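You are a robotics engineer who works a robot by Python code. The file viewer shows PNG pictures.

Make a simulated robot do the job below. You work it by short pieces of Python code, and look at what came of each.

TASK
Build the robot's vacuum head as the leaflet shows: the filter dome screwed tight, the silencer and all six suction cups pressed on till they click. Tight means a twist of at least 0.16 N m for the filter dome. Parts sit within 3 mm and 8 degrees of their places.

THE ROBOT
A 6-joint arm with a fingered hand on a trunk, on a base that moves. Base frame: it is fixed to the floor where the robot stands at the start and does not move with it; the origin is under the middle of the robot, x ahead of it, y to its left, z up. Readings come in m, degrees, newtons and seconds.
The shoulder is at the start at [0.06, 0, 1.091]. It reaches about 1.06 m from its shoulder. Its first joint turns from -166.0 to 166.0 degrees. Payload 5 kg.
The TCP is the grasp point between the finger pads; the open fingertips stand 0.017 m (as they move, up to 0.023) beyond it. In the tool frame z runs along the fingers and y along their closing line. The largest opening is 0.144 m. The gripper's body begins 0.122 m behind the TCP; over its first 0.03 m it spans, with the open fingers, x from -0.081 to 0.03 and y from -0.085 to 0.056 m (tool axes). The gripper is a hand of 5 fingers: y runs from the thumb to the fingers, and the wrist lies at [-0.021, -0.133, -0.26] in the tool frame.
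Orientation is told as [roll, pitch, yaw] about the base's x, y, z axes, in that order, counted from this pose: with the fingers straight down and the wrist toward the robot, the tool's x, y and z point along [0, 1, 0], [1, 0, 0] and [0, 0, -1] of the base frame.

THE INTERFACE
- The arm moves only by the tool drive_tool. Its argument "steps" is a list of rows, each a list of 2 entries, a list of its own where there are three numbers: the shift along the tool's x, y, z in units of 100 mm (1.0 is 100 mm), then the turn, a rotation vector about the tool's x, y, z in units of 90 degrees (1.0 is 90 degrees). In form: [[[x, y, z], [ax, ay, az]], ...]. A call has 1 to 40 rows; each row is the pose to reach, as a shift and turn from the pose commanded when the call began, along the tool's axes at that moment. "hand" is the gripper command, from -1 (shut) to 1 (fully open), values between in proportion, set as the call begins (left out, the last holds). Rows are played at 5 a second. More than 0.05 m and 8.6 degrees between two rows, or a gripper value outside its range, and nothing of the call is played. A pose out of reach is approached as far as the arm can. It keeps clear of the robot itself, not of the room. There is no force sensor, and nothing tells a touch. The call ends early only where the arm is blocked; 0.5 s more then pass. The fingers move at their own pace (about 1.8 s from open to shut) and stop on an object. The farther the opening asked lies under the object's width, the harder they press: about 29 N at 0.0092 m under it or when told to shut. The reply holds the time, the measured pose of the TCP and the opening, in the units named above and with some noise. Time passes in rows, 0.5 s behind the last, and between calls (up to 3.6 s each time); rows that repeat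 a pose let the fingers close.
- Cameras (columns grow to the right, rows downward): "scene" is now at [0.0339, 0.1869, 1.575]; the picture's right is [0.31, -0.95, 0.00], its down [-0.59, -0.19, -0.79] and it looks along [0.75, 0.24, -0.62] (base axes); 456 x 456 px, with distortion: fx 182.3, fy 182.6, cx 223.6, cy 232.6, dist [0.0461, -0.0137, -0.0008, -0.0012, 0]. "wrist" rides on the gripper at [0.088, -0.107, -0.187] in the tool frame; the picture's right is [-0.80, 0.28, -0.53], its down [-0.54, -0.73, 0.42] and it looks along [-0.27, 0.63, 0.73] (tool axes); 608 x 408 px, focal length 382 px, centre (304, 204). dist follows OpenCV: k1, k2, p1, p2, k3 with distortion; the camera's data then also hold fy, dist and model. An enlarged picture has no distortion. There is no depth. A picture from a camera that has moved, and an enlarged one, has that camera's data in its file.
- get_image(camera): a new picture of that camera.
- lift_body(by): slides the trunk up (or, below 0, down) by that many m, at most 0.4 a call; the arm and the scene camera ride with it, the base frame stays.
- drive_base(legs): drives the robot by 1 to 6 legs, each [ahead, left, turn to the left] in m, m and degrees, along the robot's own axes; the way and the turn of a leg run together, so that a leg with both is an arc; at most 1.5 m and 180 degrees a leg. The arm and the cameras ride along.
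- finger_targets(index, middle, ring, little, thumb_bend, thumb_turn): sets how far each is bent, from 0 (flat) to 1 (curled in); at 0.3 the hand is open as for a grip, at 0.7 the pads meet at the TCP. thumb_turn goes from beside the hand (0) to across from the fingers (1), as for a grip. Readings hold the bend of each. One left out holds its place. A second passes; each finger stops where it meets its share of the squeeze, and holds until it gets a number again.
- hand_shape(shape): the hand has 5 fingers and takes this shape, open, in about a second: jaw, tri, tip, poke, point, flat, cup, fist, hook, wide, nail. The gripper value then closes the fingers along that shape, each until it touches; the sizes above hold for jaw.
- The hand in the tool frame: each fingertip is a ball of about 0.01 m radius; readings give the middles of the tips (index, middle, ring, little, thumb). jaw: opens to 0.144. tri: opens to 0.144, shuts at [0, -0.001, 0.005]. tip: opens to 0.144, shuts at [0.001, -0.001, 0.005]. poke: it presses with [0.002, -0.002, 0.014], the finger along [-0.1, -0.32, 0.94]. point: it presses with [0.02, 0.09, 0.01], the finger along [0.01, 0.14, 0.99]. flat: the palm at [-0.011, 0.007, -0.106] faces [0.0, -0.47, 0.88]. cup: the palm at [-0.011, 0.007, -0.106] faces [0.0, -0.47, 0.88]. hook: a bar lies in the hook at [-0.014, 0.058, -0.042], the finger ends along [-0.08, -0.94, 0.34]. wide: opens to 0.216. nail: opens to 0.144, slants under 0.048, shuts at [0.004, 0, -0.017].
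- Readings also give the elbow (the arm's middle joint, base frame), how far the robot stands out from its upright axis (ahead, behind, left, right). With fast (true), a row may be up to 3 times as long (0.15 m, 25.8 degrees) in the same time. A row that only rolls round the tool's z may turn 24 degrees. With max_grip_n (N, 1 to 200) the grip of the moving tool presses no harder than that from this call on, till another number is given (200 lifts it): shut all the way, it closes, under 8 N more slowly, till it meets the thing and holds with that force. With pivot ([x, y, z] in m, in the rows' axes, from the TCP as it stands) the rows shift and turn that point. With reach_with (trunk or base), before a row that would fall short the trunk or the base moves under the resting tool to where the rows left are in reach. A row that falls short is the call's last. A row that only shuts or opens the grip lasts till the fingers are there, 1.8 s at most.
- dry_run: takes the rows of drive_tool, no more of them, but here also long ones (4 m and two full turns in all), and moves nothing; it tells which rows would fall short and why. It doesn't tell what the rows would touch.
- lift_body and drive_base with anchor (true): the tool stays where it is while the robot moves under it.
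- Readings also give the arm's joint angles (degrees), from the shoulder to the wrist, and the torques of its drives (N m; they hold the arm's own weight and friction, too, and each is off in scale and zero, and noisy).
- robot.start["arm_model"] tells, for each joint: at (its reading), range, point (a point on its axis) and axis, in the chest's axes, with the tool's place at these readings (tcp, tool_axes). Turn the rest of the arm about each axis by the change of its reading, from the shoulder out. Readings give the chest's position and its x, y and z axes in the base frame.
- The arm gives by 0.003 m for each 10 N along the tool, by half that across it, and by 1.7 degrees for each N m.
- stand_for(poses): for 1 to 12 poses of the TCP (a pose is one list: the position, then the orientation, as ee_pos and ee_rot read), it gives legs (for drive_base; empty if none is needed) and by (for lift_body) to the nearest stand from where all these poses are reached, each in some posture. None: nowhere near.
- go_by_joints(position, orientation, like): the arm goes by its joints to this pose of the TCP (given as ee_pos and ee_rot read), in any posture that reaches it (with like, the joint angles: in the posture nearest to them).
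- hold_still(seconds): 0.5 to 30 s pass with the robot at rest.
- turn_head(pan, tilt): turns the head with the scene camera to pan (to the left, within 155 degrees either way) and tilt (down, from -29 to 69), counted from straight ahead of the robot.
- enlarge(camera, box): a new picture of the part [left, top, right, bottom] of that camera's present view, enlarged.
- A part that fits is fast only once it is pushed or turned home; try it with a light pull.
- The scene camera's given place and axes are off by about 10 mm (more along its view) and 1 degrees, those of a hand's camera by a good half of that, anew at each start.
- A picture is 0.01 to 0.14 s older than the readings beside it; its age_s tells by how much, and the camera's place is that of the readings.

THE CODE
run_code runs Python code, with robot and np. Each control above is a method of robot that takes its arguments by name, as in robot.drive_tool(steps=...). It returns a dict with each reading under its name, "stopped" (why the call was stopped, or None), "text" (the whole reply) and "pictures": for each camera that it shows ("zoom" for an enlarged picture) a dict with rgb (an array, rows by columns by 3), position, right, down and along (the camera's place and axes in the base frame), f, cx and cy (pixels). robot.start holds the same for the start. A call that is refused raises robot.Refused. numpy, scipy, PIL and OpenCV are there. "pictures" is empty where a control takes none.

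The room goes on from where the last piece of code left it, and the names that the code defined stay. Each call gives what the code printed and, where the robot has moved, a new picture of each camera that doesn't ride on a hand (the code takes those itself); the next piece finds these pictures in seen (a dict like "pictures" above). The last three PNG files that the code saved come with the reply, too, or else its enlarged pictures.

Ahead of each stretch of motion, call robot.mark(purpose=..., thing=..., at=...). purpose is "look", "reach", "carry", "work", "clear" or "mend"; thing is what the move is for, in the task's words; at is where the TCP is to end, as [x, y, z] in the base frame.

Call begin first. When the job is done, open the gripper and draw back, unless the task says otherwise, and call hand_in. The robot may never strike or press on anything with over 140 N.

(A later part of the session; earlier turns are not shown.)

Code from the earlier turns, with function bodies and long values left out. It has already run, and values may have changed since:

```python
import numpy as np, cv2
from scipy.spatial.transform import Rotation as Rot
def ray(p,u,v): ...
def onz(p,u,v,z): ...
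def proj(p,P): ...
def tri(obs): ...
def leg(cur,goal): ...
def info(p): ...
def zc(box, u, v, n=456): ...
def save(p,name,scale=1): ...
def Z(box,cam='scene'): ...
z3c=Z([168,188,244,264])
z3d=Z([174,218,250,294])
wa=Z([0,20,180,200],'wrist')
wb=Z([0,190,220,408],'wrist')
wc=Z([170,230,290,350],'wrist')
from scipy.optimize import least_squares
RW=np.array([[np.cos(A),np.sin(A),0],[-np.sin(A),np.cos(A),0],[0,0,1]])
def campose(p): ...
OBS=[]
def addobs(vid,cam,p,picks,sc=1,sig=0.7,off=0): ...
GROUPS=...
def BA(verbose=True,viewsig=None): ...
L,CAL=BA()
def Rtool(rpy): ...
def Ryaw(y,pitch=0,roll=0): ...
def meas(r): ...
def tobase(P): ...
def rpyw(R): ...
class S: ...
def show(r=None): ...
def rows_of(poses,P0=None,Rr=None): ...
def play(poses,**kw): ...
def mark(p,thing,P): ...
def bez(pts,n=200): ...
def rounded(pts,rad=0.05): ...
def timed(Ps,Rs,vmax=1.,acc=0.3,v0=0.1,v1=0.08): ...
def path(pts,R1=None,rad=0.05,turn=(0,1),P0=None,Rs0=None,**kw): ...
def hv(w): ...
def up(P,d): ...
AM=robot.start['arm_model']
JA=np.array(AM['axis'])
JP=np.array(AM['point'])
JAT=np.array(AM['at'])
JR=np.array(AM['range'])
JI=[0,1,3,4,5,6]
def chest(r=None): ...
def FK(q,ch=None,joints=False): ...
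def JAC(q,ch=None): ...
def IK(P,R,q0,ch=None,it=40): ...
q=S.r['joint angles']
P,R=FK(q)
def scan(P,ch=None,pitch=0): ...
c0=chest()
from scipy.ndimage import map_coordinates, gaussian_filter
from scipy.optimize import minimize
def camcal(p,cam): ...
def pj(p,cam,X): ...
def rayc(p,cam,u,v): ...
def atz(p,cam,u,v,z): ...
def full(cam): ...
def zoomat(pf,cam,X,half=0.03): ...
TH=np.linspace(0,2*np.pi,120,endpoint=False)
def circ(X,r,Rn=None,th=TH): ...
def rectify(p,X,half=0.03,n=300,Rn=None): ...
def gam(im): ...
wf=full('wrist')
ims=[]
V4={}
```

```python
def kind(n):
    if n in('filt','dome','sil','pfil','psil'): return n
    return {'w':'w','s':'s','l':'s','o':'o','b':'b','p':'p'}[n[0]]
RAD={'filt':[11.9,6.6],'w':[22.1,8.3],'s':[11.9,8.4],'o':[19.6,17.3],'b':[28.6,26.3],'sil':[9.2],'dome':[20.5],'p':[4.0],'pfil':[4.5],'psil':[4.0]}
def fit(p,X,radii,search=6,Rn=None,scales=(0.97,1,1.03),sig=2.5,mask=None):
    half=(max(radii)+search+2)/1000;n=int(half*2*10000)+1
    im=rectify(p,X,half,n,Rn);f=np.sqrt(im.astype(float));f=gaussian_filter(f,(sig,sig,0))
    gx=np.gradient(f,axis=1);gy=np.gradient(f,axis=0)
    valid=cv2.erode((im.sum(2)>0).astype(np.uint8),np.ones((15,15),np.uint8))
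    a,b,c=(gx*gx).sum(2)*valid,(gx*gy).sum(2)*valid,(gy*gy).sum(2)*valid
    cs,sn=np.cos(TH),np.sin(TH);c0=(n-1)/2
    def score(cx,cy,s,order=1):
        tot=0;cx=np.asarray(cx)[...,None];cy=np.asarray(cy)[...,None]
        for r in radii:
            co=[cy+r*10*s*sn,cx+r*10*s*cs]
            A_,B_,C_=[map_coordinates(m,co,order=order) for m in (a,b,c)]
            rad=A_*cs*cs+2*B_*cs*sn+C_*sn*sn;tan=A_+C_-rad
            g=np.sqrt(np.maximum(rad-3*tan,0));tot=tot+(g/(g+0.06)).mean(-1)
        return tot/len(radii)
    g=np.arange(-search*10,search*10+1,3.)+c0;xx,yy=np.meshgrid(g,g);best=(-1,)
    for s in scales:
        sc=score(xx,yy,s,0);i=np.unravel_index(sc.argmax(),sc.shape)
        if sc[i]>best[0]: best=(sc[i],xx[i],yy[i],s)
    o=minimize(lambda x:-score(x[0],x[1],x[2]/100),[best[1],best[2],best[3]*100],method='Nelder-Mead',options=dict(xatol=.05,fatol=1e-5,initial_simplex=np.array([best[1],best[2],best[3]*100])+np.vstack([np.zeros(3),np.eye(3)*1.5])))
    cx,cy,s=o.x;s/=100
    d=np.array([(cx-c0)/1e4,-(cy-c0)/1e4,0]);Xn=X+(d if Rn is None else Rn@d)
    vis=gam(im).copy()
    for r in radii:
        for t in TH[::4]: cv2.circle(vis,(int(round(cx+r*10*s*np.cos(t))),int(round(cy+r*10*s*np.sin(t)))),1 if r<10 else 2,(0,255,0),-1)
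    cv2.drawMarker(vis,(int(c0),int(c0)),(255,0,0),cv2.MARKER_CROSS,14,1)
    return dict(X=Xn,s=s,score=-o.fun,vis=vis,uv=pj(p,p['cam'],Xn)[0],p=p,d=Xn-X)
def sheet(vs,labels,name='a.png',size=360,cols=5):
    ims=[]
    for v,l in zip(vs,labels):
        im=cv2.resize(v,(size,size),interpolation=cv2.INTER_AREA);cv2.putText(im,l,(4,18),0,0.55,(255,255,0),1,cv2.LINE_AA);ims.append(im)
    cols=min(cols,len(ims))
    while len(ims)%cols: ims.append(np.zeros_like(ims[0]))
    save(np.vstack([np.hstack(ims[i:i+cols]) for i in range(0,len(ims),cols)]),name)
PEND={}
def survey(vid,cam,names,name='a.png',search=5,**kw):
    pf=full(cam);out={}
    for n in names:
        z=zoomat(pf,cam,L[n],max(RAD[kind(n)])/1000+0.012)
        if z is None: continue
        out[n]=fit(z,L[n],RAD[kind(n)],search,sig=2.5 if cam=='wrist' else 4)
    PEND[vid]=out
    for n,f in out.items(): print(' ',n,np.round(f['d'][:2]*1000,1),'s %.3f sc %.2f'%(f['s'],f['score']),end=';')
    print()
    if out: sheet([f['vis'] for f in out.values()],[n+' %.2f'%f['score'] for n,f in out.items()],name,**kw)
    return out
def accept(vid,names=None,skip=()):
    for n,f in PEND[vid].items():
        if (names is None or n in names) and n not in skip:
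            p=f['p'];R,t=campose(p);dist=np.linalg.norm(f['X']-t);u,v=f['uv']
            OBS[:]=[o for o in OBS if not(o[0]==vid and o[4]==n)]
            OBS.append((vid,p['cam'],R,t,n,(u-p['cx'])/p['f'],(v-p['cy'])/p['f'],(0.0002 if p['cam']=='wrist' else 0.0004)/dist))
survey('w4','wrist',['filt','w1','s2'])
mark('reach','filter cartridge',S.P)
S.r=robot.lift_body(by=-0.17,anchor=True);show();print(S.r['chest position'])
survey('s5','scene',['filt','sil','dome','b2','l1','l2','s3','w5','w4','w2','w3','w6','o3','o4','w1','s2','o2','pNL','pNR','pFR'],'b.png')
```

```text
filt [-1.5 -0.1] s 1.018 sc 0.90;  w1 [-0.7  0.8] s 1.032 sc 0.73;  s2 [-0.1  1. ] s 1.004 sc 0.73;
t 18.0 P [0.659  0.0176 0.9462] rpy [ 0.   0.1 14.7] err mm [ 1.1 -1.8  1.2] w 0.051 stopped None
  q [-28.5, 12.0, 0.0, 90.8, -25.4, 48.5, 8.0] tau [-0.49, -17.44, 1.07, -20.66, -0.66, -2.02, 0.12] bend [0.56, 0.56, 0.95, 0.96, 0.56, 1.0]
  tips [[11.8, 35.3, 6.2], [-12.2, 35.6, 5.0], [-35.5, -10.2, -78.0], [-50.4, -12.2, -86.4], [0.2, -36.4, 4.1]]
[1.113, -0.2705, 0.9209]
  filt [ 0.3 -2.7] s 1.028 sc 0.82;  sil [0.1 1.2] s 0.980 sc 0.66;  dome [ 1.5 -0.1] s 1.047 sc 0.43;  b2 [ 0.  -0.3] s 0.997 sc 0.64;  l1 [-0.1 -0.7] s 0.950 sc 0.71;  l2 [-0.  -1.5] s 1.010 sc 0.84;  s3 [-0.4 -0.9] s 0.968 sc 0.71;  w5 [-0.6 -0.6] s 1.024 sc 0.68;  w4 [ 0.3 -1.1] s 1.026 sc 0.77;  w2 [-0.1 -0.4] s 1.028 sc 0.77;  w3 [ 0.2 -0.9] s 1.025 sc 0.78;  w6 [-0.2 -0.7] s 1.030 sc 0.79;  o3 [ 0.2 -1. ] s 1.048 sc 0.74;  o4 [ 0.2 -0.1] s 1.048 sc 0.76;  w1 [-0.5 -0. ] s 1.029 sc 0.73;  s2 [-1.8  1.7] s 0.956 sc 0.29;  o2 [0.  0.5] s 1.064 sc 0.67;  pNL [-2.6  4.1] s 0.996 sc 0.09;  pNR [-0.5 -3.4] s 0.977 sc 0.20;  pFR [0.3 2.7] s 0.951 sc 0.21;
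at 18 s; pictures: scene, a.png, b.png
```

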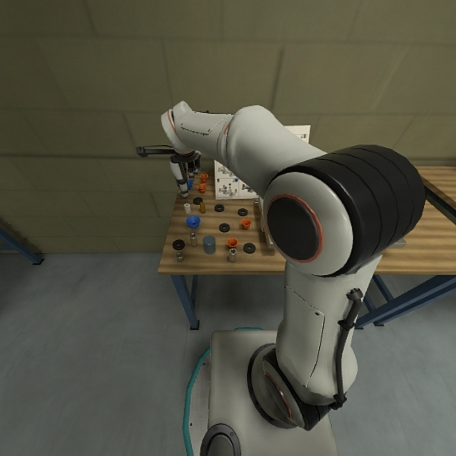

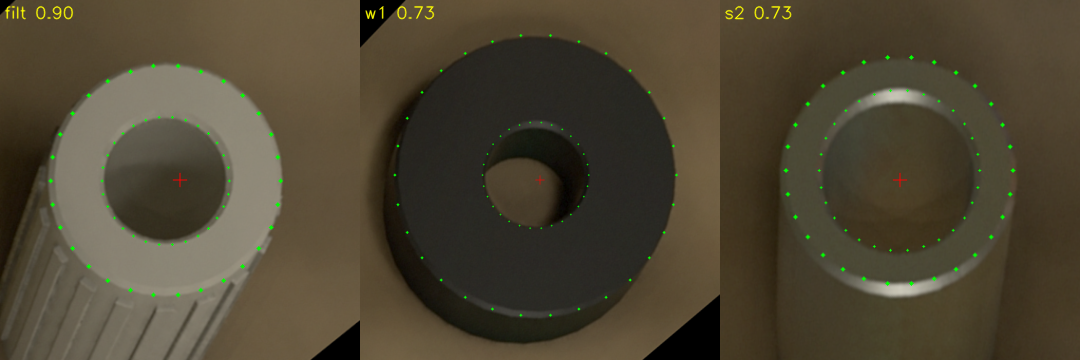

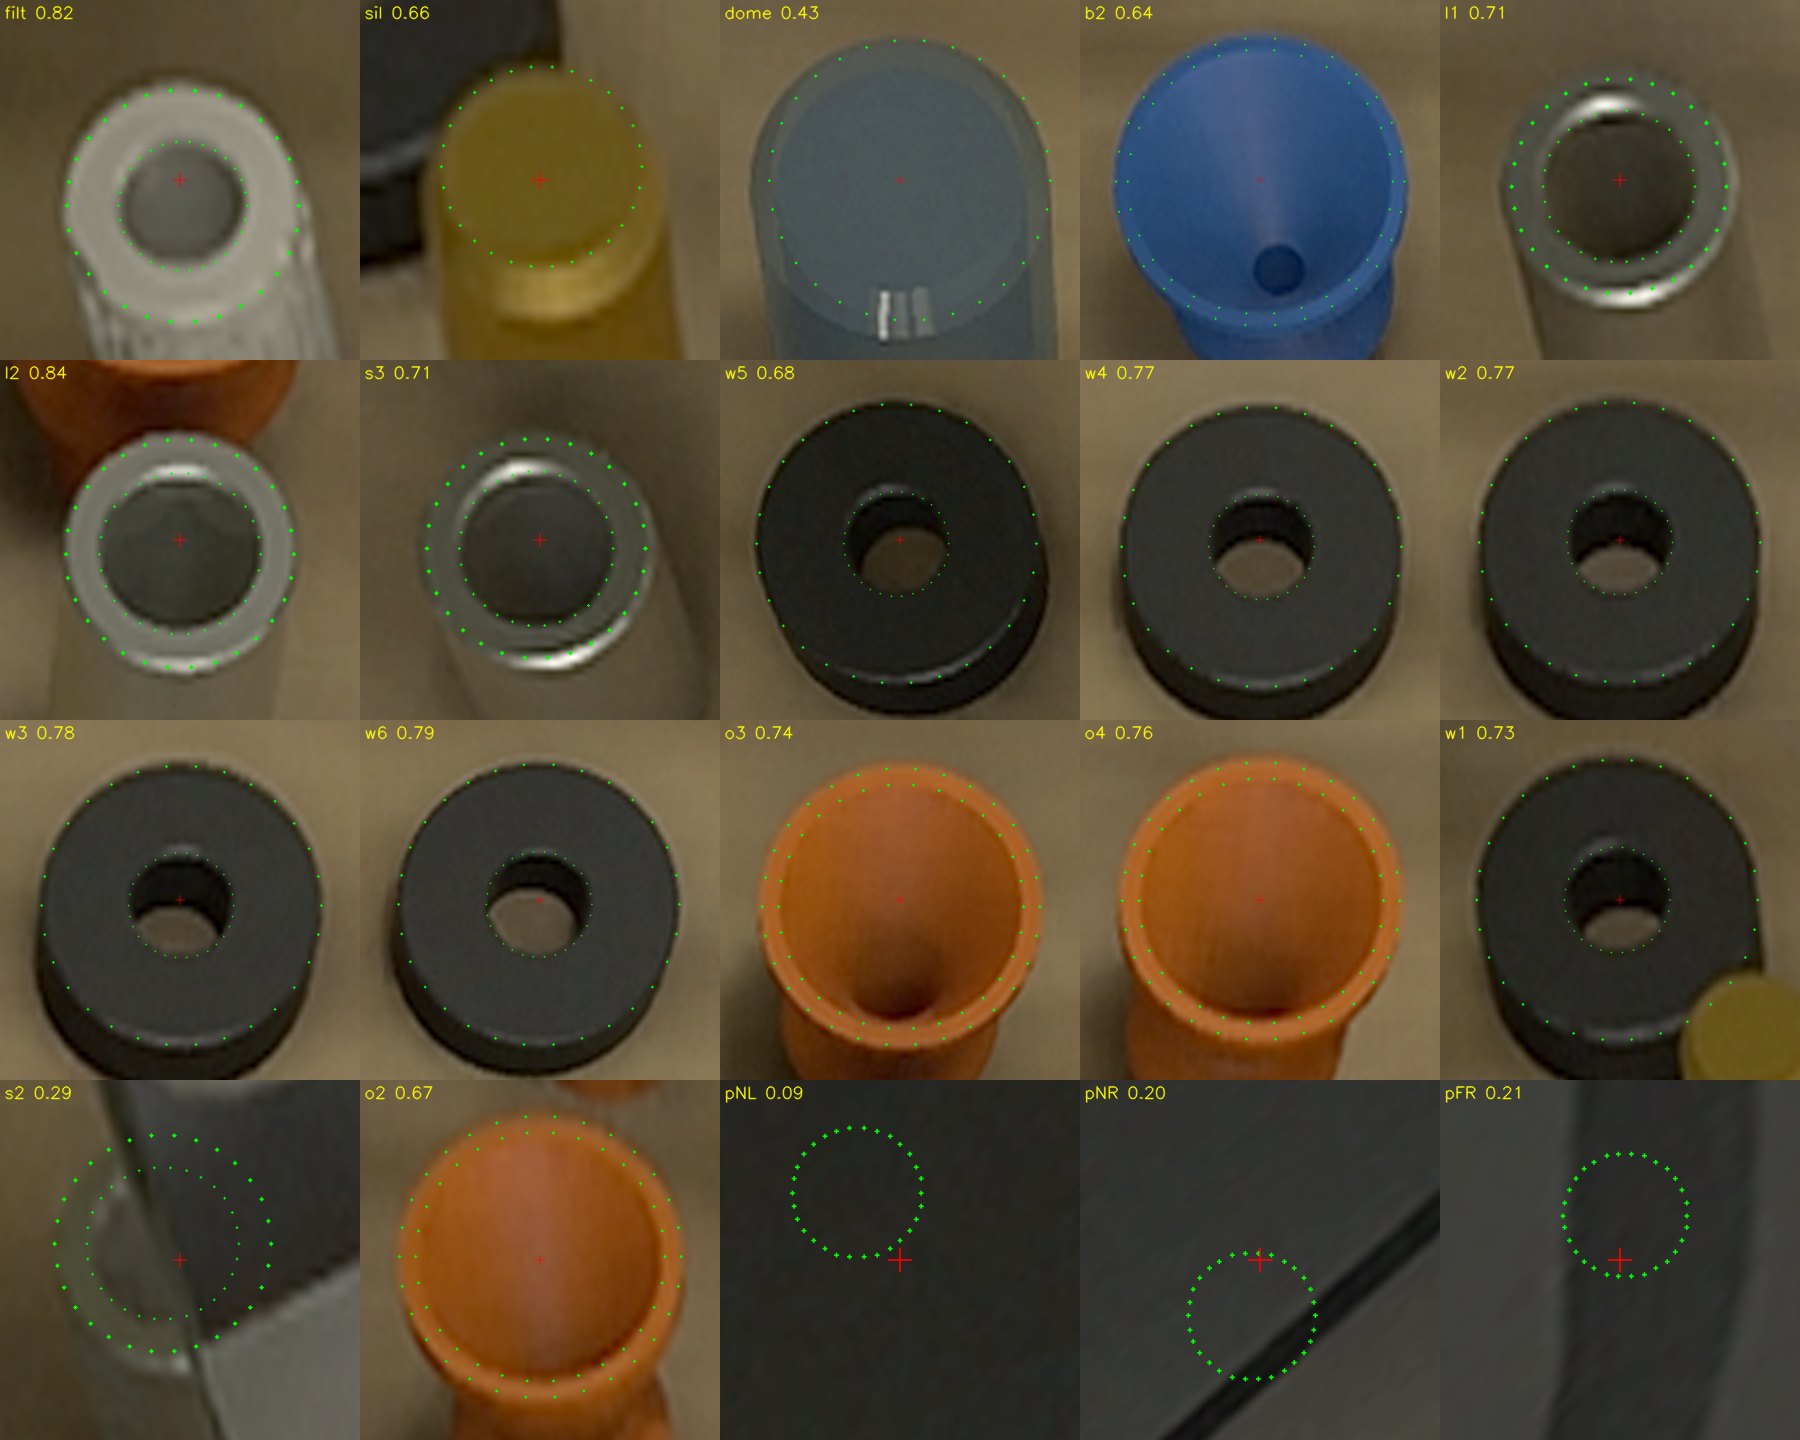

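```python
accept('w4');accept('s5',skip=('s2','pNL','pNR','pFR','dome'))
RAD['w']=[22.6,8.4];RAD['o']=[20.6,18.0];RAD['filt']=[12.1,6.7]
survey('w5','wrist',['filt','w1','s2'],'b.png');accept('w5')
def refit(vid,cam,p,names,search=2.5):
    p['cam']=cam;PEND.setdefault(vid,{})
    for n in names:
        PEND[vid][n]=fit(p,L[n],RAD[kind(n)],search,sig=4)
refit('s3','scene',z3c,['s1','o1','b1','o2','s2','w1','filt','w2','w3','b2','w4'])
refit('s3','scene',z3d,['o4','l1','o3','w5','w6','l2','s3'])
refit('w3','wrist',wa,['s1','b1','o1','o2','s2','w1']);refit('w3','wrist',wb,['w2','w3','w4','o4']);refit('w3','wrist',wc,['s4'])
al=[(v+n,f) for v in('s3','w3') for n,f in PEND[v].items()]
sheet([f['vis'] for _,f in al],[n+' %.2f'%f['score'] for n,f in al],size=240,cols=8)
accept('s3');accept('w3')
L,CAL=BA()
```

```text
filt [-1.1 -0.2] s 1.004 sc 0.90;  w1 [-0.2  0.4] s 0.999 sc 0.78;  s2 [-0.  1.] s 1.010 sc 0.75;
cal [[-0.006   0.016  -0.0024 -0.0014  0.0077  0.0048]
 [ 0.0021 -0.0034  0.0058  0.0041 -0.0017  0.0063]] sd [[0.0015 0.0031 0.0027 0.0023 0.0037 0.0042]
 [0.0035 0.0025 0.0026 0.0031 0.0028 0.0043]]
views {'s0': [-1.7, -1.4, -0.4, -0.9, -1.6, -0.0], 's2': [0.5, 0.2, -0.4, 0.8, -0.8, 0.1], 's3': [-0.3, 0.1, -0.2, -0.1, 0.0, -0.1], 's5': [0.1, 0.0, 0.2, 0.0, -0.0, 0.1], 'w3': [0.2, 0.2, -0.4, 0.0, 0.0, 0.0], 'w4': [-0.2, -0.3, 0.1, 0.1, -0.1, 0.0], 'w5': [0.0, 0.0, 0.3, -0.1, 0.1, -0.1]}
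rms 0.6014816132896423 [('s2', 'b1', [-2.8, -0.7])]
b1 [0.6366 0.1931 0.8622] [2.6 2.7 5.5]
b2 [ 0.6936 -0.0724  0.8622] [2.  2.2 5.5]
dome [ 0.7634 -0.1885  0.8812] [1.9 2.2 5.6]
filt [0.6582 0.0191 0.8648] [2.2 2.3 5.4]
l1 [ 0.7055 -0.1693  0.8813] [1.9 2.1 5.4]
l2 [ 0.8462 -0.2372  0.8814] [1.9 2.1 5.4]
o1 [0.7168 0.2541 0.8629] [2.9 2.8 5.4]
o2 [0.7125 0.1643 0.8629] [2.6 2.6 5.4]
o3 [ 0.8467 -0.1834  0.8629] [2.  2.1 5.4]
o4 [ 0.9066 -0.0799  0.8628] [2.2 2.2 5.4]
pFL [ 0.987  -0.0004  0.9556] [2.4 2.4 5.5]
pFM [1.1866 0.0012 0.984 ] [2.8 2.9 5.5]
pFR [1.3848 0.0011 0.9556] [3.3 3.3 5.5]
pNL [ 0.9879 -0.1998  0.9556] [2.1 2.3 5.5]
pNM [ 1.1878 -0.1983  0.984 ] [2.5 2.7 5.5]
pNR [ 1.3858 -0.1982  0.9556] [3.  3.2 5.5]
pfil [ 1.0874 -0.099   0.9421] [2.4 2.6 5.5]
psil [ 1.2872 -0.0981  0.929 ] [3.  3.1 5.6]
s1 [0.6501 0.2638 0.8511] [2.8 2.8 5.5]
s2 [0.6211 0.1217 0.8512] [2.4 2.5 5.5]
s3 [ 0.6609 -0.233   0.8511] [1.8 2.  5.5]
s4 [0.9679 0.066  0.8511] [2.6 2.5 5.5]
sil [0.7245 0.0181 0.8754] [2.2 2.3 5.4]
w1 [0.6966 0.089  0.8353] [2.4 2.4 5.4]
w2 [0.7975 0.0391 0.8354] [2.3 2.3 5.4]
w3 [0.9019 0.0117 0.8354] [2.4 2.3 5.4]
w4 [ 0.8198 -0.0824  0.8354] [2.1 2.2 5.4]
w5 [ 0.6462 -0.1717  0.8354] [1.9 2.  5.4]
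w6 [ 0.9121 -0.1869  0.8354] [2.  2.1 5.4]
at 18 s; pictures: b.png, a.png
```

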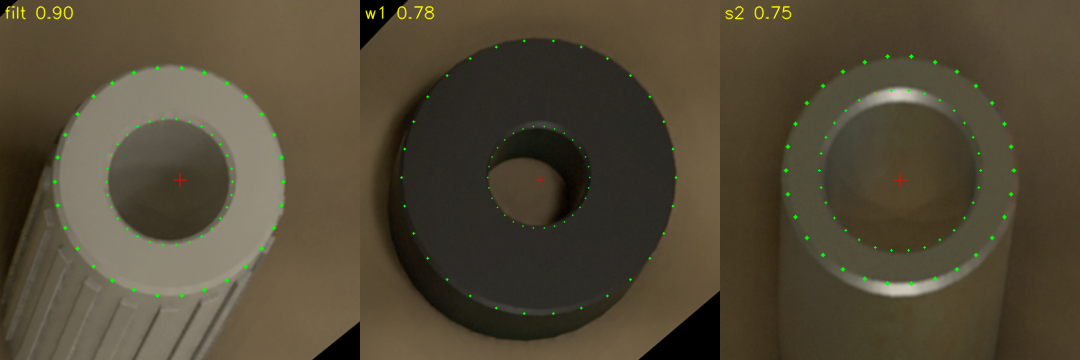

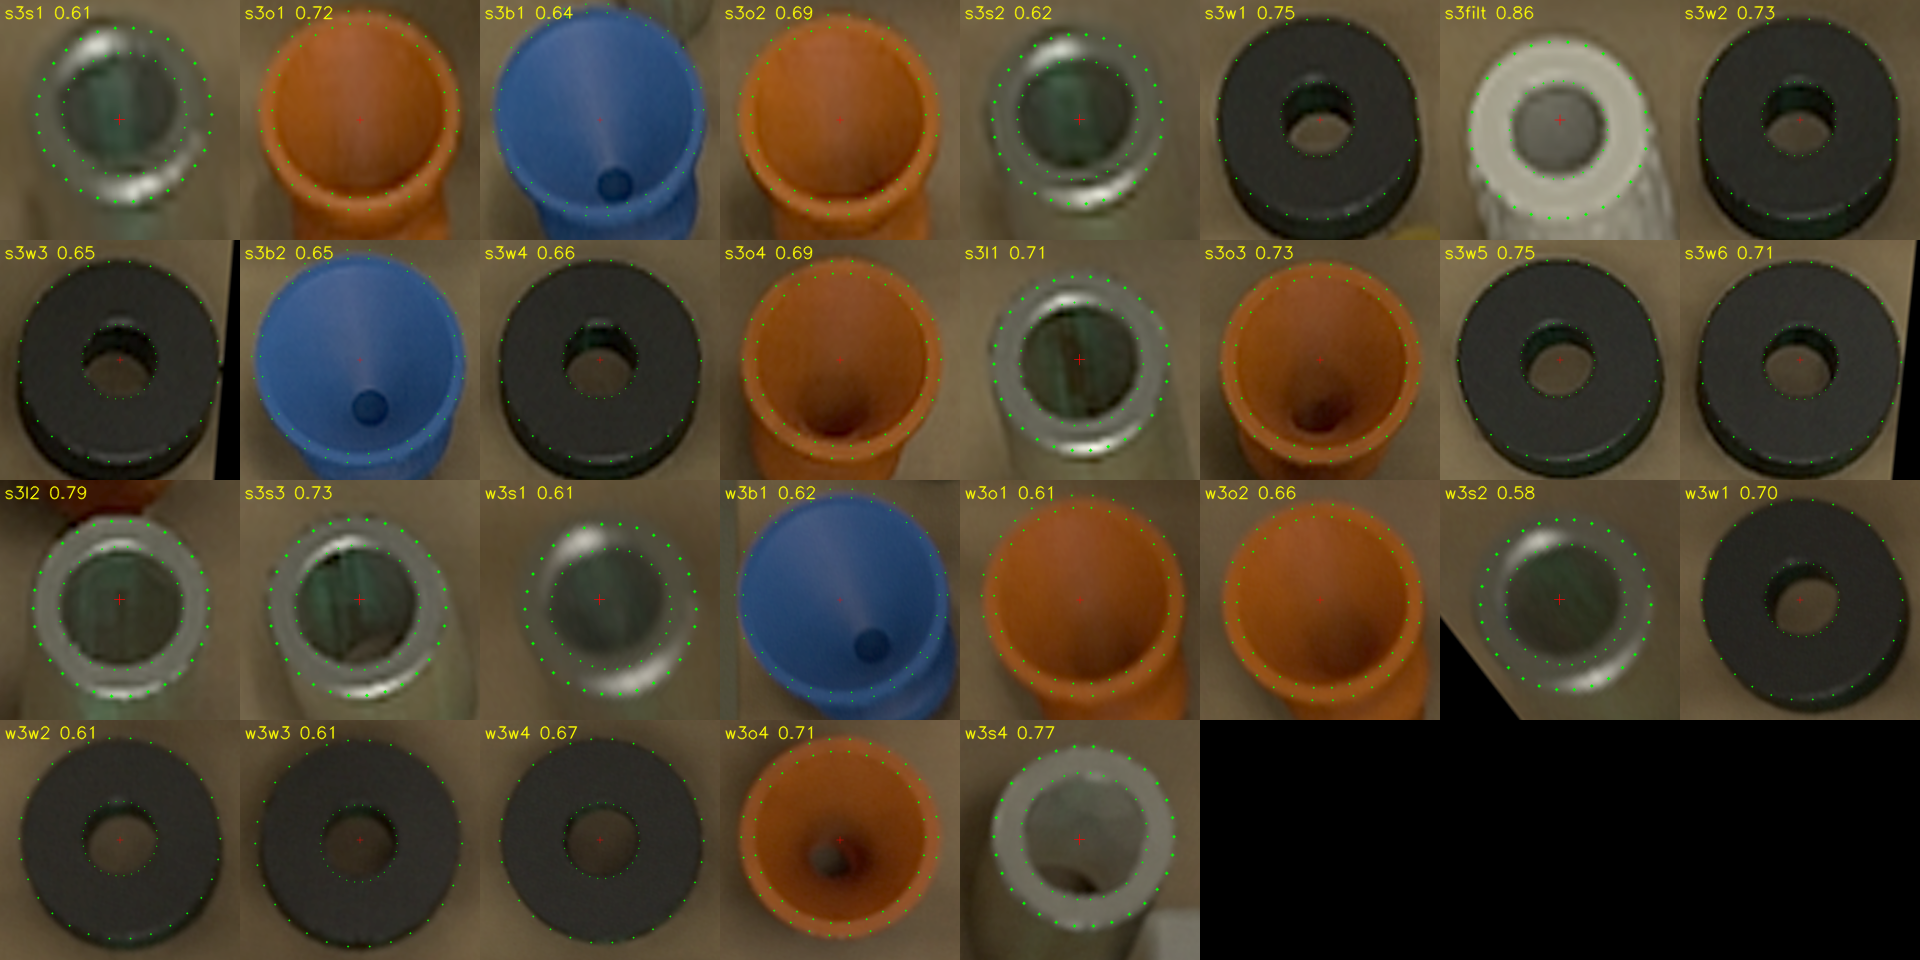

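```python
def tips(r=None):
    r=r or S.r;P,R=meas(r);return np.array(r['fingertips'])@R.T+P
def drawtips(p,cam,sc=2,r=None,extra=[]):
    im=cv2.resize(gam(p['rgb']),None,fx=sc,fy=sc,interpolation=cv2.INTER_CUBIC);R,t=camcal(p,cam)
    for T in tips(r)[[0,1,4]]:
        d=(T-t);d/=np.linalg.norm(d);a=np.cross(d,[0,0,1]);a/=np.linalg.norm(a);Rn=np.stack([a,np.cross(d,a),d],1)
        for u,v in pj(p,cam,np.vstack([circ(T,0.01,Rn,TH[::4]),T])): cv2.circle(im,(int((u+.5)*sc),int((v+.5)*sc)),1,(0,255,0),-1)
    for X in extra:
        for u,v in pj(p,cam,X): cv2.circle(im,(int((u+.5)*sc),int((v+.5)*sc)),1,(255,0,0),-1)
    return im
wf=full('wrist');T=tips()
zt=zoomat(wf,'wrist',T[[0,1,4]].mean(0)*0.5+T[4]*0.2+T[0]*0.3,0.06);save(drawtips(zt,'wrist',2.5),'a.png')
sf=full('scene');zs=zoomat(sf,'scene',S.P,0.06);save(drawtips(zs,'scene',3),'b.png')
```

```text
at 18 s; pictures: a.png, b.png
```

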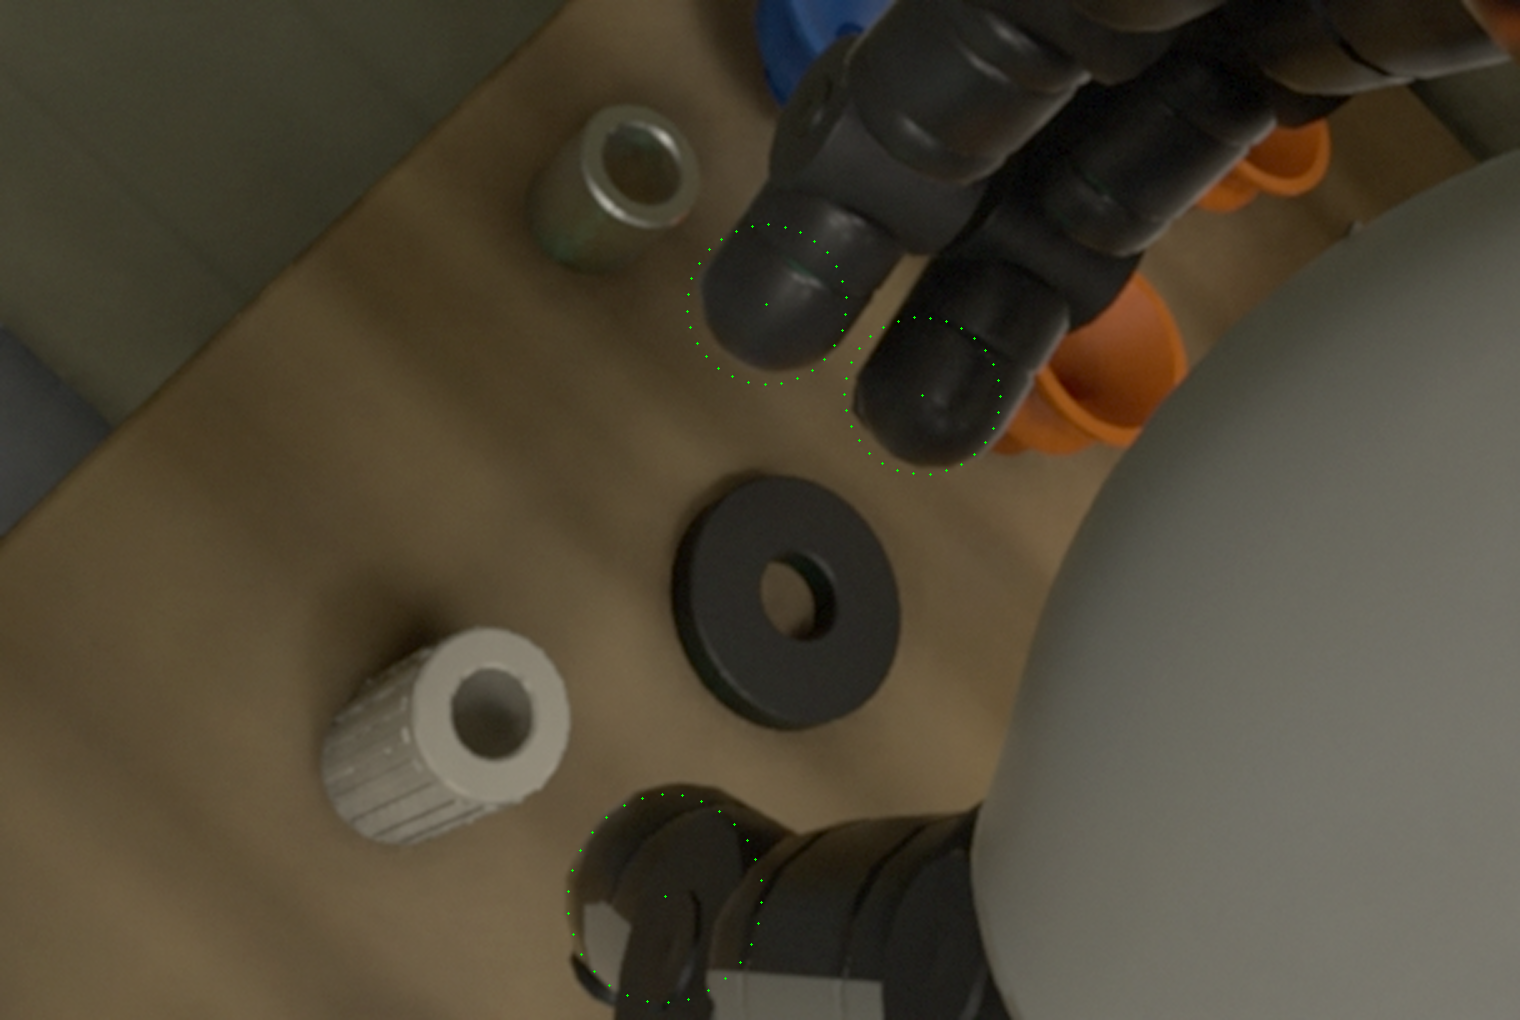

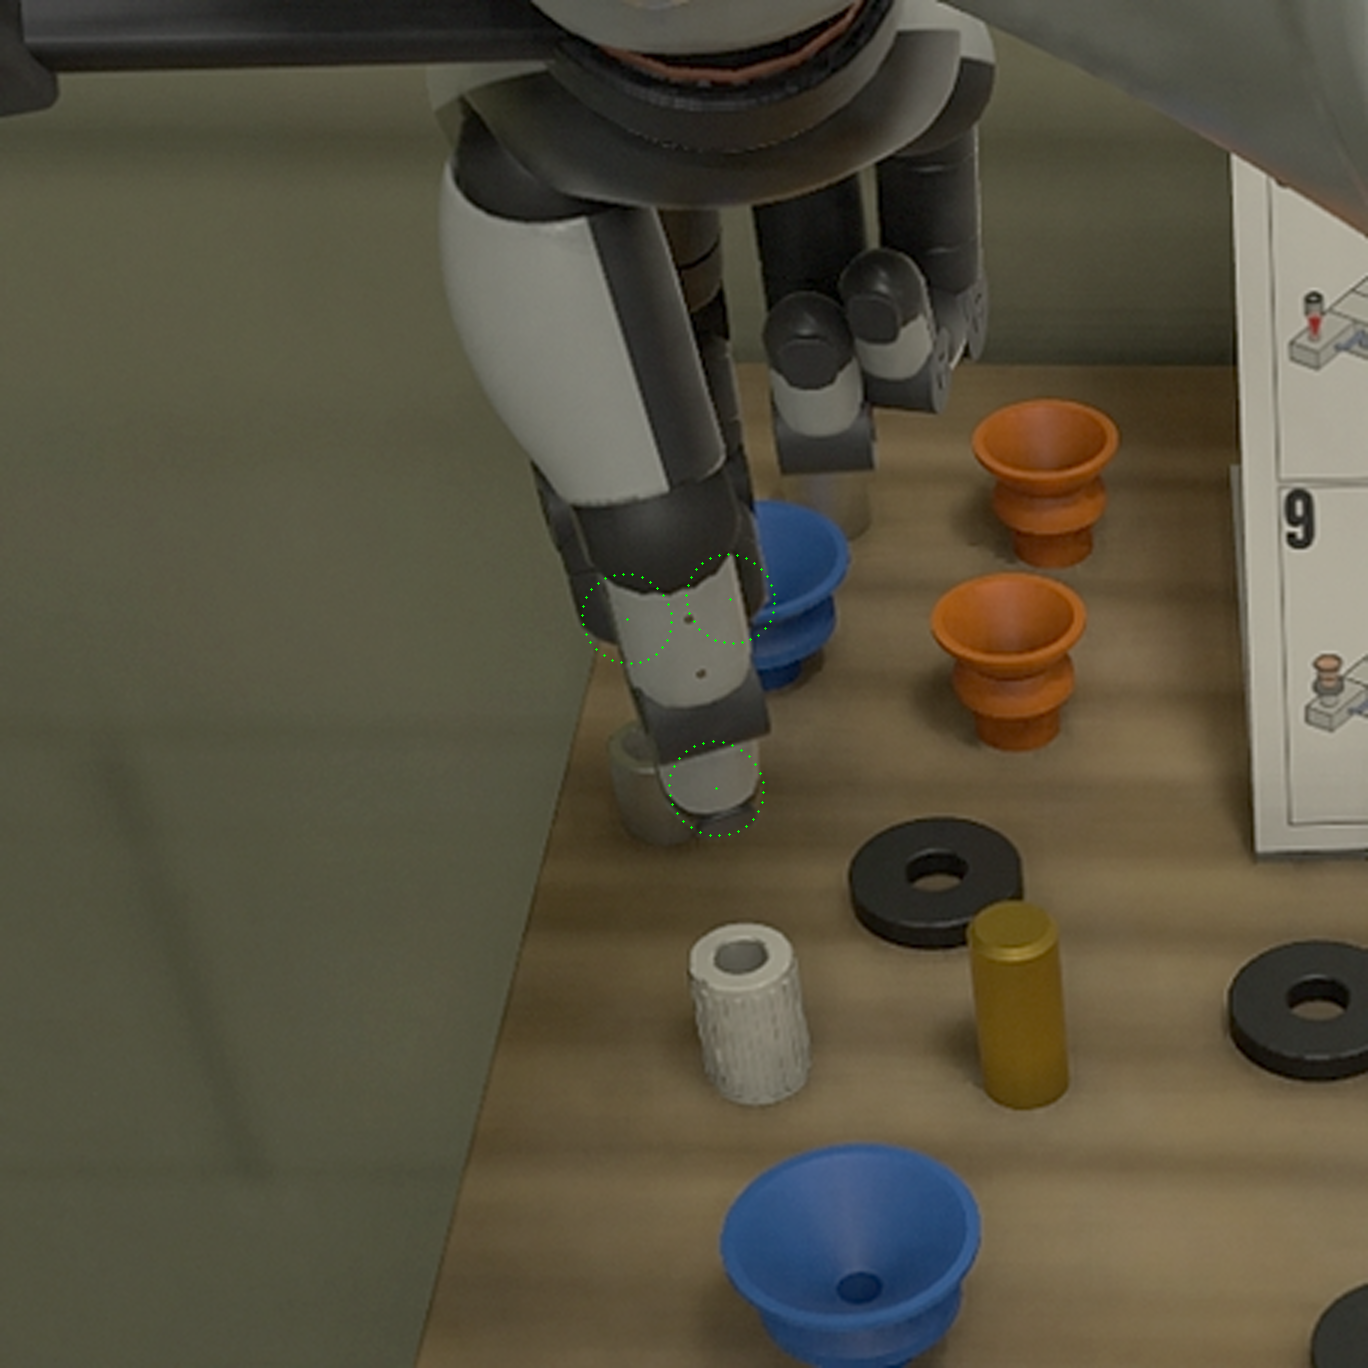

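```python
FIX={}
def BA(verbose=True,only=None):
    names=sorted({o[4] for o in OBS});views=sorted({o[0] for o in OBS})
    ni={n:i for i,n in enumerate(names)};vi={v:i for i,v in enumerate(views)}
    X0=np.array([FIX[n][0] if n in FIX else L[n] for n in names])
    Rs=np.array([o[2] for o in OBS]);ts=np.array([o[3] for o in OBS]);xy=np.array([o[5:7] for o in OBS]);sg=np.array([o[7] for o in OBS])
    ci=np.array([0 if o[1]=='scene' else 1 for o in OBS]);oi=np.array([ni[o[4]] for o in OBS]);ov=np.array([vi[o[0]] for o in OBS])
    vs=np.array([([0.003,0.003,0.003,0.004,0.004,0.001] if v in('s0','s2') else [0.001]*3+[0.0005]*3 if v[0]=='s' else [0.001]*3+[0.0004]*3) for v in views])
    cs=np.array([[0.015]*3+[0.008,0.008,0.015],[0.008]*3+[0.004,0.004,0.008]])
    nv=len(views);fi=[ni[n] for n in FIX if n in ni];fX=np.array([FIX[n][0] for n in FIX if n in ni]).reshape(-1,3);fs=np.array([np.ones(3)*FIX[n][1] for n in FIX if n in ni]).reshape(-1,3)
    def res(x,parts=False):
        c=x[:12].reshape(2,6);v=x[12:12+6*nv].reshape(nv,6);X=x[12+6*nv:].reshape(-1,3)
        P=X[oi]-ts-v[ov,3:]
        P=Rot.from_rotvec(-v[ov,:3]).apply(P)
        P=np.einsum('nji,nj->ni',Rs,P)-c[ci,3:]
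        P=Rot.from_rotvec(-c[ci,:3]).apply(P)
        e=(P[:,:2]/P[:,2:]-xy)/sg[:,None]
        if parts: return e
        g=[]
        for G in GROUPS:
            zz=np.array([X[ni[n],2] for n in G if n in ni])
            if len(zz): g+=list((zz-zz.mean())/0.0002)
        return np.concatenate([e.ravel(),(c/cs).ravel(),(v/vs).ravel(),g,((X[fi]-fX)/fs).ravel(),((X-X0)/0.05).ravel()])
    s=least_squares(res,np.concatenate([CAL['scene'],CAL['wrist'],np.zeros(6*nv),np.ravel(X0)]),x_scale=0.001,loss='soft_l1',f_scale=2)
    x=s.x;C=np.linalg.inv(s.jac.T@s.jac);sd=np.sqrt(np.diag(C))
    for n,i in ni.items(): L[n]=x[12+6*nv:].reshape(-1,3)[i]
    CAL.update({'scene':x[:6],'wrist':x[6:12]})
    S.views={v:x[12+6*i:18+6*i] for v,i in vi.items()}
    e=res(x,True);print('BA rms %.2f'%np.sqrt((e**2).mean()),[(o[0],o[4],np.round(q,1).tolist()) for o,q in zip(OBS,e) if np.abs(q).max()>3])
    if verbose:
        print('cal',np.round(x[:12]*1000,1),'sd',np.round(sd[:12]*1000,1))
        for n,i in ni.items():
            if (only is None and n not in FIX) or (only and n in only): print(' ',n,L[n],np.round(sd[12+6*nv:].reshape(-1,3)[i]*1000,1))
T=tips()
for k,i in(('ti',0),('tm',1),('tt',4)): FIX[k]=(T[i],0.0005)
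addobs('w5','wrist',zt,dict(ti=(775,297),tm=(930,390),tt=(672,886)),2.5,sig=3)
addobs('s5','scene',zs,dict(ti=(622,603),tm=(724,583),tt=(711,780)),3,sig=3)
BA(only=['filt','w1','pfil','dome'])
Rg=Ryaw(15);G=L['filt']+[0,0,-0.006]-Rg@[0,0.0012,0];print(G)
mark('reach','filter cartridge',G)
play(path([G],Rg,vmax=0.6));show()
wf=full('wrist');zt=zoomat(wf,'wrist',S.P,0.045);save(drawtips(zt,'wrist',2,extra=[circ(L['filt'],0.012)]),'a.png')
sf=full('scene');zs=zoomat(sf,'scene',S.P,0.06);save(drawtips(zs,'scene',2,extra=[circ(L['filt'],0.012)]),'b.png')
```

```text
BA rms 0.59 []
cal [-6.  16.7 -1.9 -1.3  9.7  6.6  1.1 -3.2  5.9  3.2 -0.4  8.3] sd [1.5 2.7 2.4 2.3 1.3 2.  3.2 2.4 2.4 0.9 1.  1.8]
  dome [ 0.7639 -0.1885  0.8783] [1.  1.4 2.2]
  filt [0.6589 0.0192 0.8618] [0.6 1.1 1.6]
  pfil [ 1.0882 -0.0992  0.9392] [1.4 1.8 1.9]
  w1 [0.6974 0.0891 0.8324] [0.8 1.3 1.6]
[0.6592 0.018  0.8558]
t 19.4 P [0.6593 0.0159 0.854 ] rpy [ 0.   0.2 14.7] err mm [ 0.1 -2.1 -1.8] w 0.051 stopped None
  q [-28.5, 15.1, 0.0, 99.7, -25.8, 34.9, 16.9] tau [0.01, -18.7, 0.81, -19.85, -0.5, -2.06, 0.09] bend [0.56, 0.56, 0.95, 0.96, 0.56, 1.0]
  tips [[11.8, 35.3, 6.2], [-12.2, 35.6, 5.0], [-35.5, -10.2, -78.0], [-50.4, -12.2, -86.4], [0.2, -36.4, 4.1]]
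   ["joints allow a turn about the tool's z of: [110.0, -10.0]"]
at 19 s; pictures: scene, a.png, b.png
```

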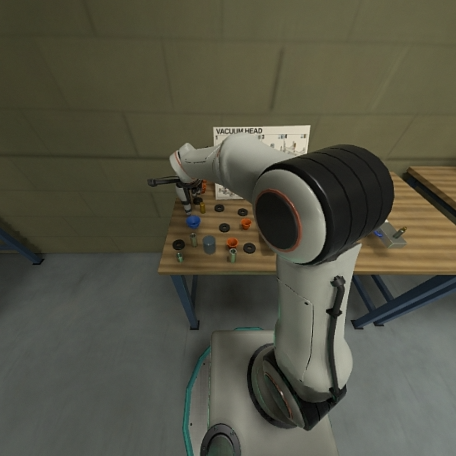

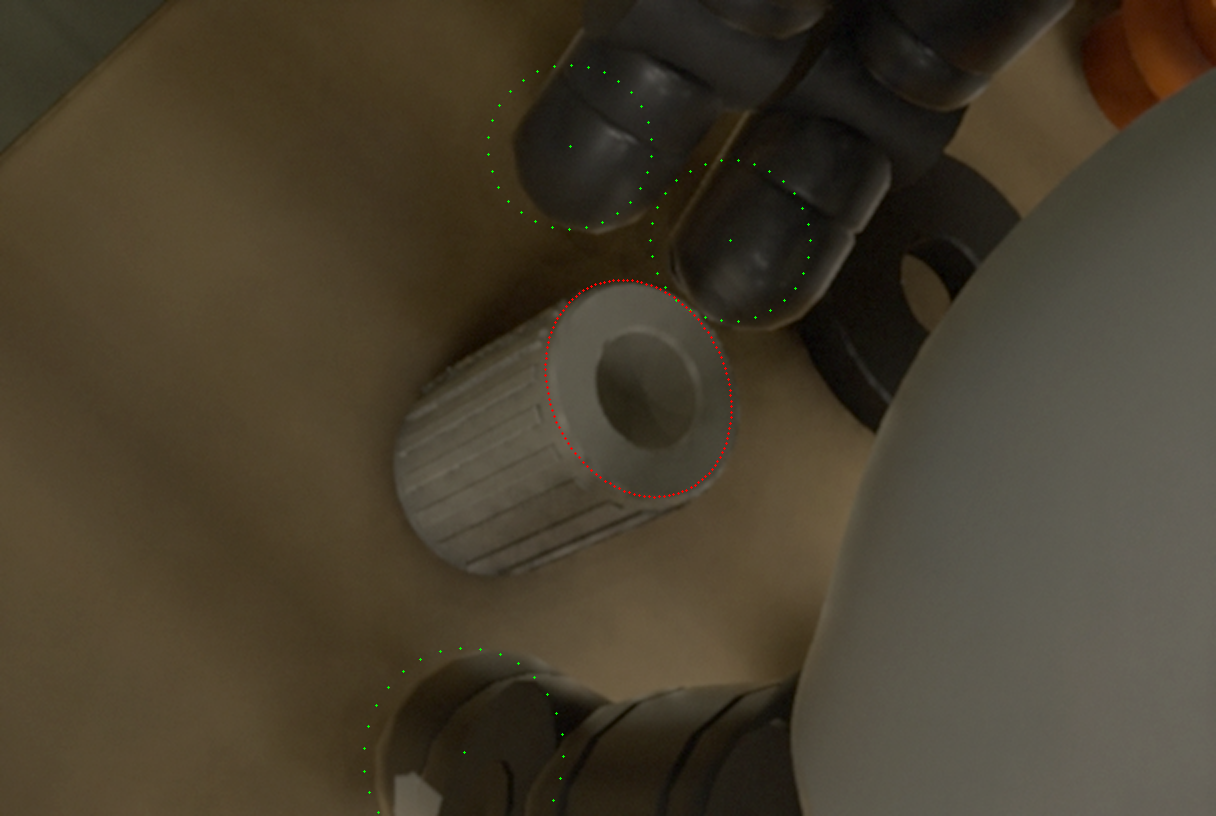

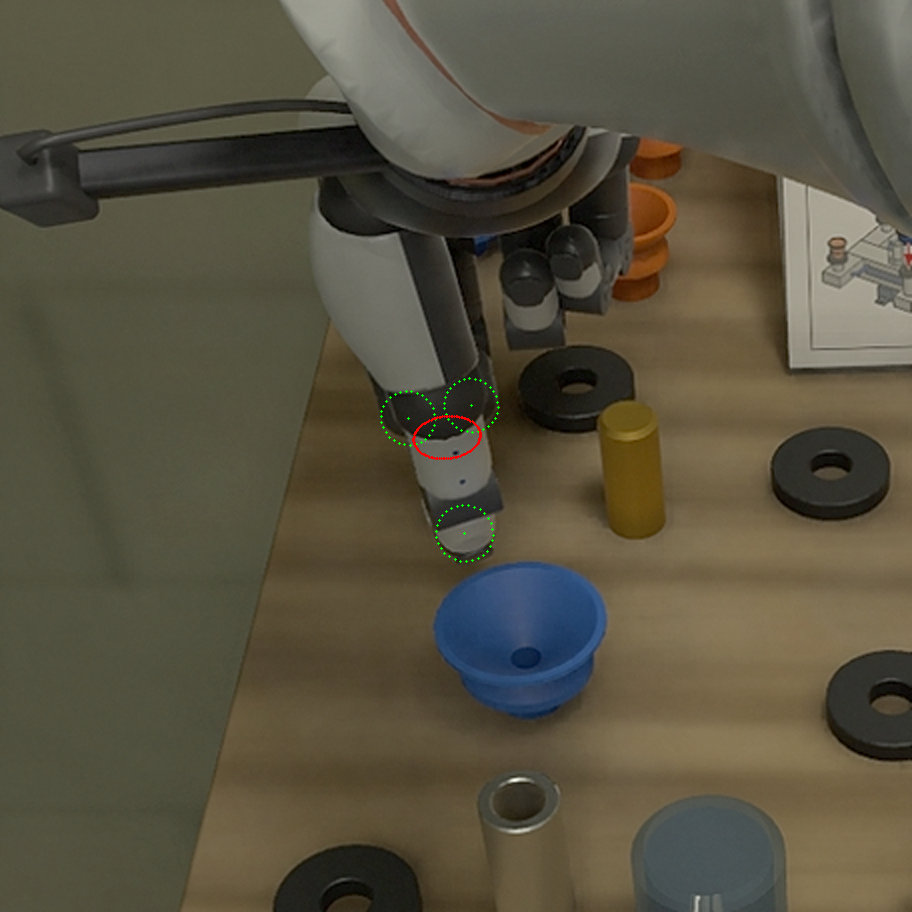

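```python
Rc,tc=campose(wa);P_,R_=RW@np.array([0.9276,0.2354,1.1759]),Rtool([0,0,109.4])
print(R_.T@(tc-P_),'\n',(R_.T@Rc).T)
MR,Mt=R_.T@Rc,R_.T@(tc-P_)
def toolpose(p):
    Rc,tc=campose(p);R=Rc@MR.T;return tc-R@Mt,R
for nm,p in(('w4',PEND['w4']['filt']['p']),('w5',PEND['w5']['filt']['p']),('now',wf),('zt',zt),('new',full('wrist'))):
    P,R=toolpose(p);print(nm,P,rpyw(R))
print(S.P,rpyw(S.R),meas(S.r)[0])
print(info(wf))
```

```text
[ 0.0883 -0.1084 -0.1859] 
 [[-0.7964  0.2842 -0.5338]
 [-0.5423 -0.7263  0.4224]
 [-0.2676  0.6259  0.7325]]
w4 [0.6588 0.0198 0.944 ] [-0.1001 -0.0348 14.6512]
w5 [0.6585 0.0188 0.946 ] [-0.1471 -0.0568 14.7188]
now [0.6604 0.0172 0.8557] [-0.1175 -0.0549 14.7237]
zt [0.6604 0.0172 0.8557] [-0.1175 -0.0549 14.7237]
new [0.6604 0.0172 0.8557] [-0.1175 -0.0549 14.7237]
[0.6592 0.018  0.8558] [ 0.  0. 15.] [0.6593 0.0159 0.854 ]
{'position': array([0.6048, 0.0949, 1.0413]), 'right': array([0.5004, 0.6801, 0.5357]), 'down': array([ 0.8564, -0.2977, -0.422 ]), 'along': array([-0.1276,  0.6699, -0.7314]), 'f': 382.3, 'cx': 304.0, 'cy': 204.0, 'age_s': 0.041}
at 19 s; pictures: none, as the robot has not moved
```

```python
play([(S.P,S.R)],hand=-1,max_grip_n=10);show()
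MOUNT=[]
def addmount():
    p=full('wrist');Rc,tc=campose(p);P_,R_=meas(S.r);MOUNT.append((R_.T@Rc,R_.T@(tc-P_)));print('mount',MOUNT[-1][1],np.degrees(Rot.from_matrix(MOUNT[-1][0]@MR.T).as_rotvec()))
addmount()
def tips(r=None,p=None):
    r=r or S.r;P,R=toolpose(p or full('wrist'));return np.array(r['fingertips'])@R.T+P
wf=full('wrist');zt2=zoomat(wf,'wrist',S.P,0.035);save(drawtips(zt2,'wrist',2,extra=[circ(L['filt'],0.012)]),'a.png')
f=fit(zt2,L['filt'],RAD['filt']);print(f['d'],f['s']);save(f['vis'],'b.png')
```

```text
t 21.3 P [0.6594 0.0159 0.8541] rpy [ 0.   0.1 14.7] err mm [ 0.2 -2.1 -1.7] w 0.0174 stopped None
  q [-28.5, 15.1, 0.0, 99.7, -25.8, 34.8, 17.0] tau [-0.7, -18.47, 0.29, -20.38, -0.72, -1.99, 0.13] bend [0.66, 0.67, 0.96, 0.97, 0.64, 1.0]
  tips [[11.6, 16.9, 5.5], [-12.4, 15.0, 4.3], [-35.1, -10.4, -80.7], [-51.7, -11.3, -89.9], [-0.2, -21.3, 4.1]]
   ["joints allow a turn about the tool's z of: [110.0, -10.0]"]
mount [ 0.0873 -0.108  -0.187 ] [-0.1751 -0.1287 -0.0192]
[ 0.0006 -0.0051  0.    ] 1.0042118272815443
at 21 s; pictures: scene, a.png, b.png
```

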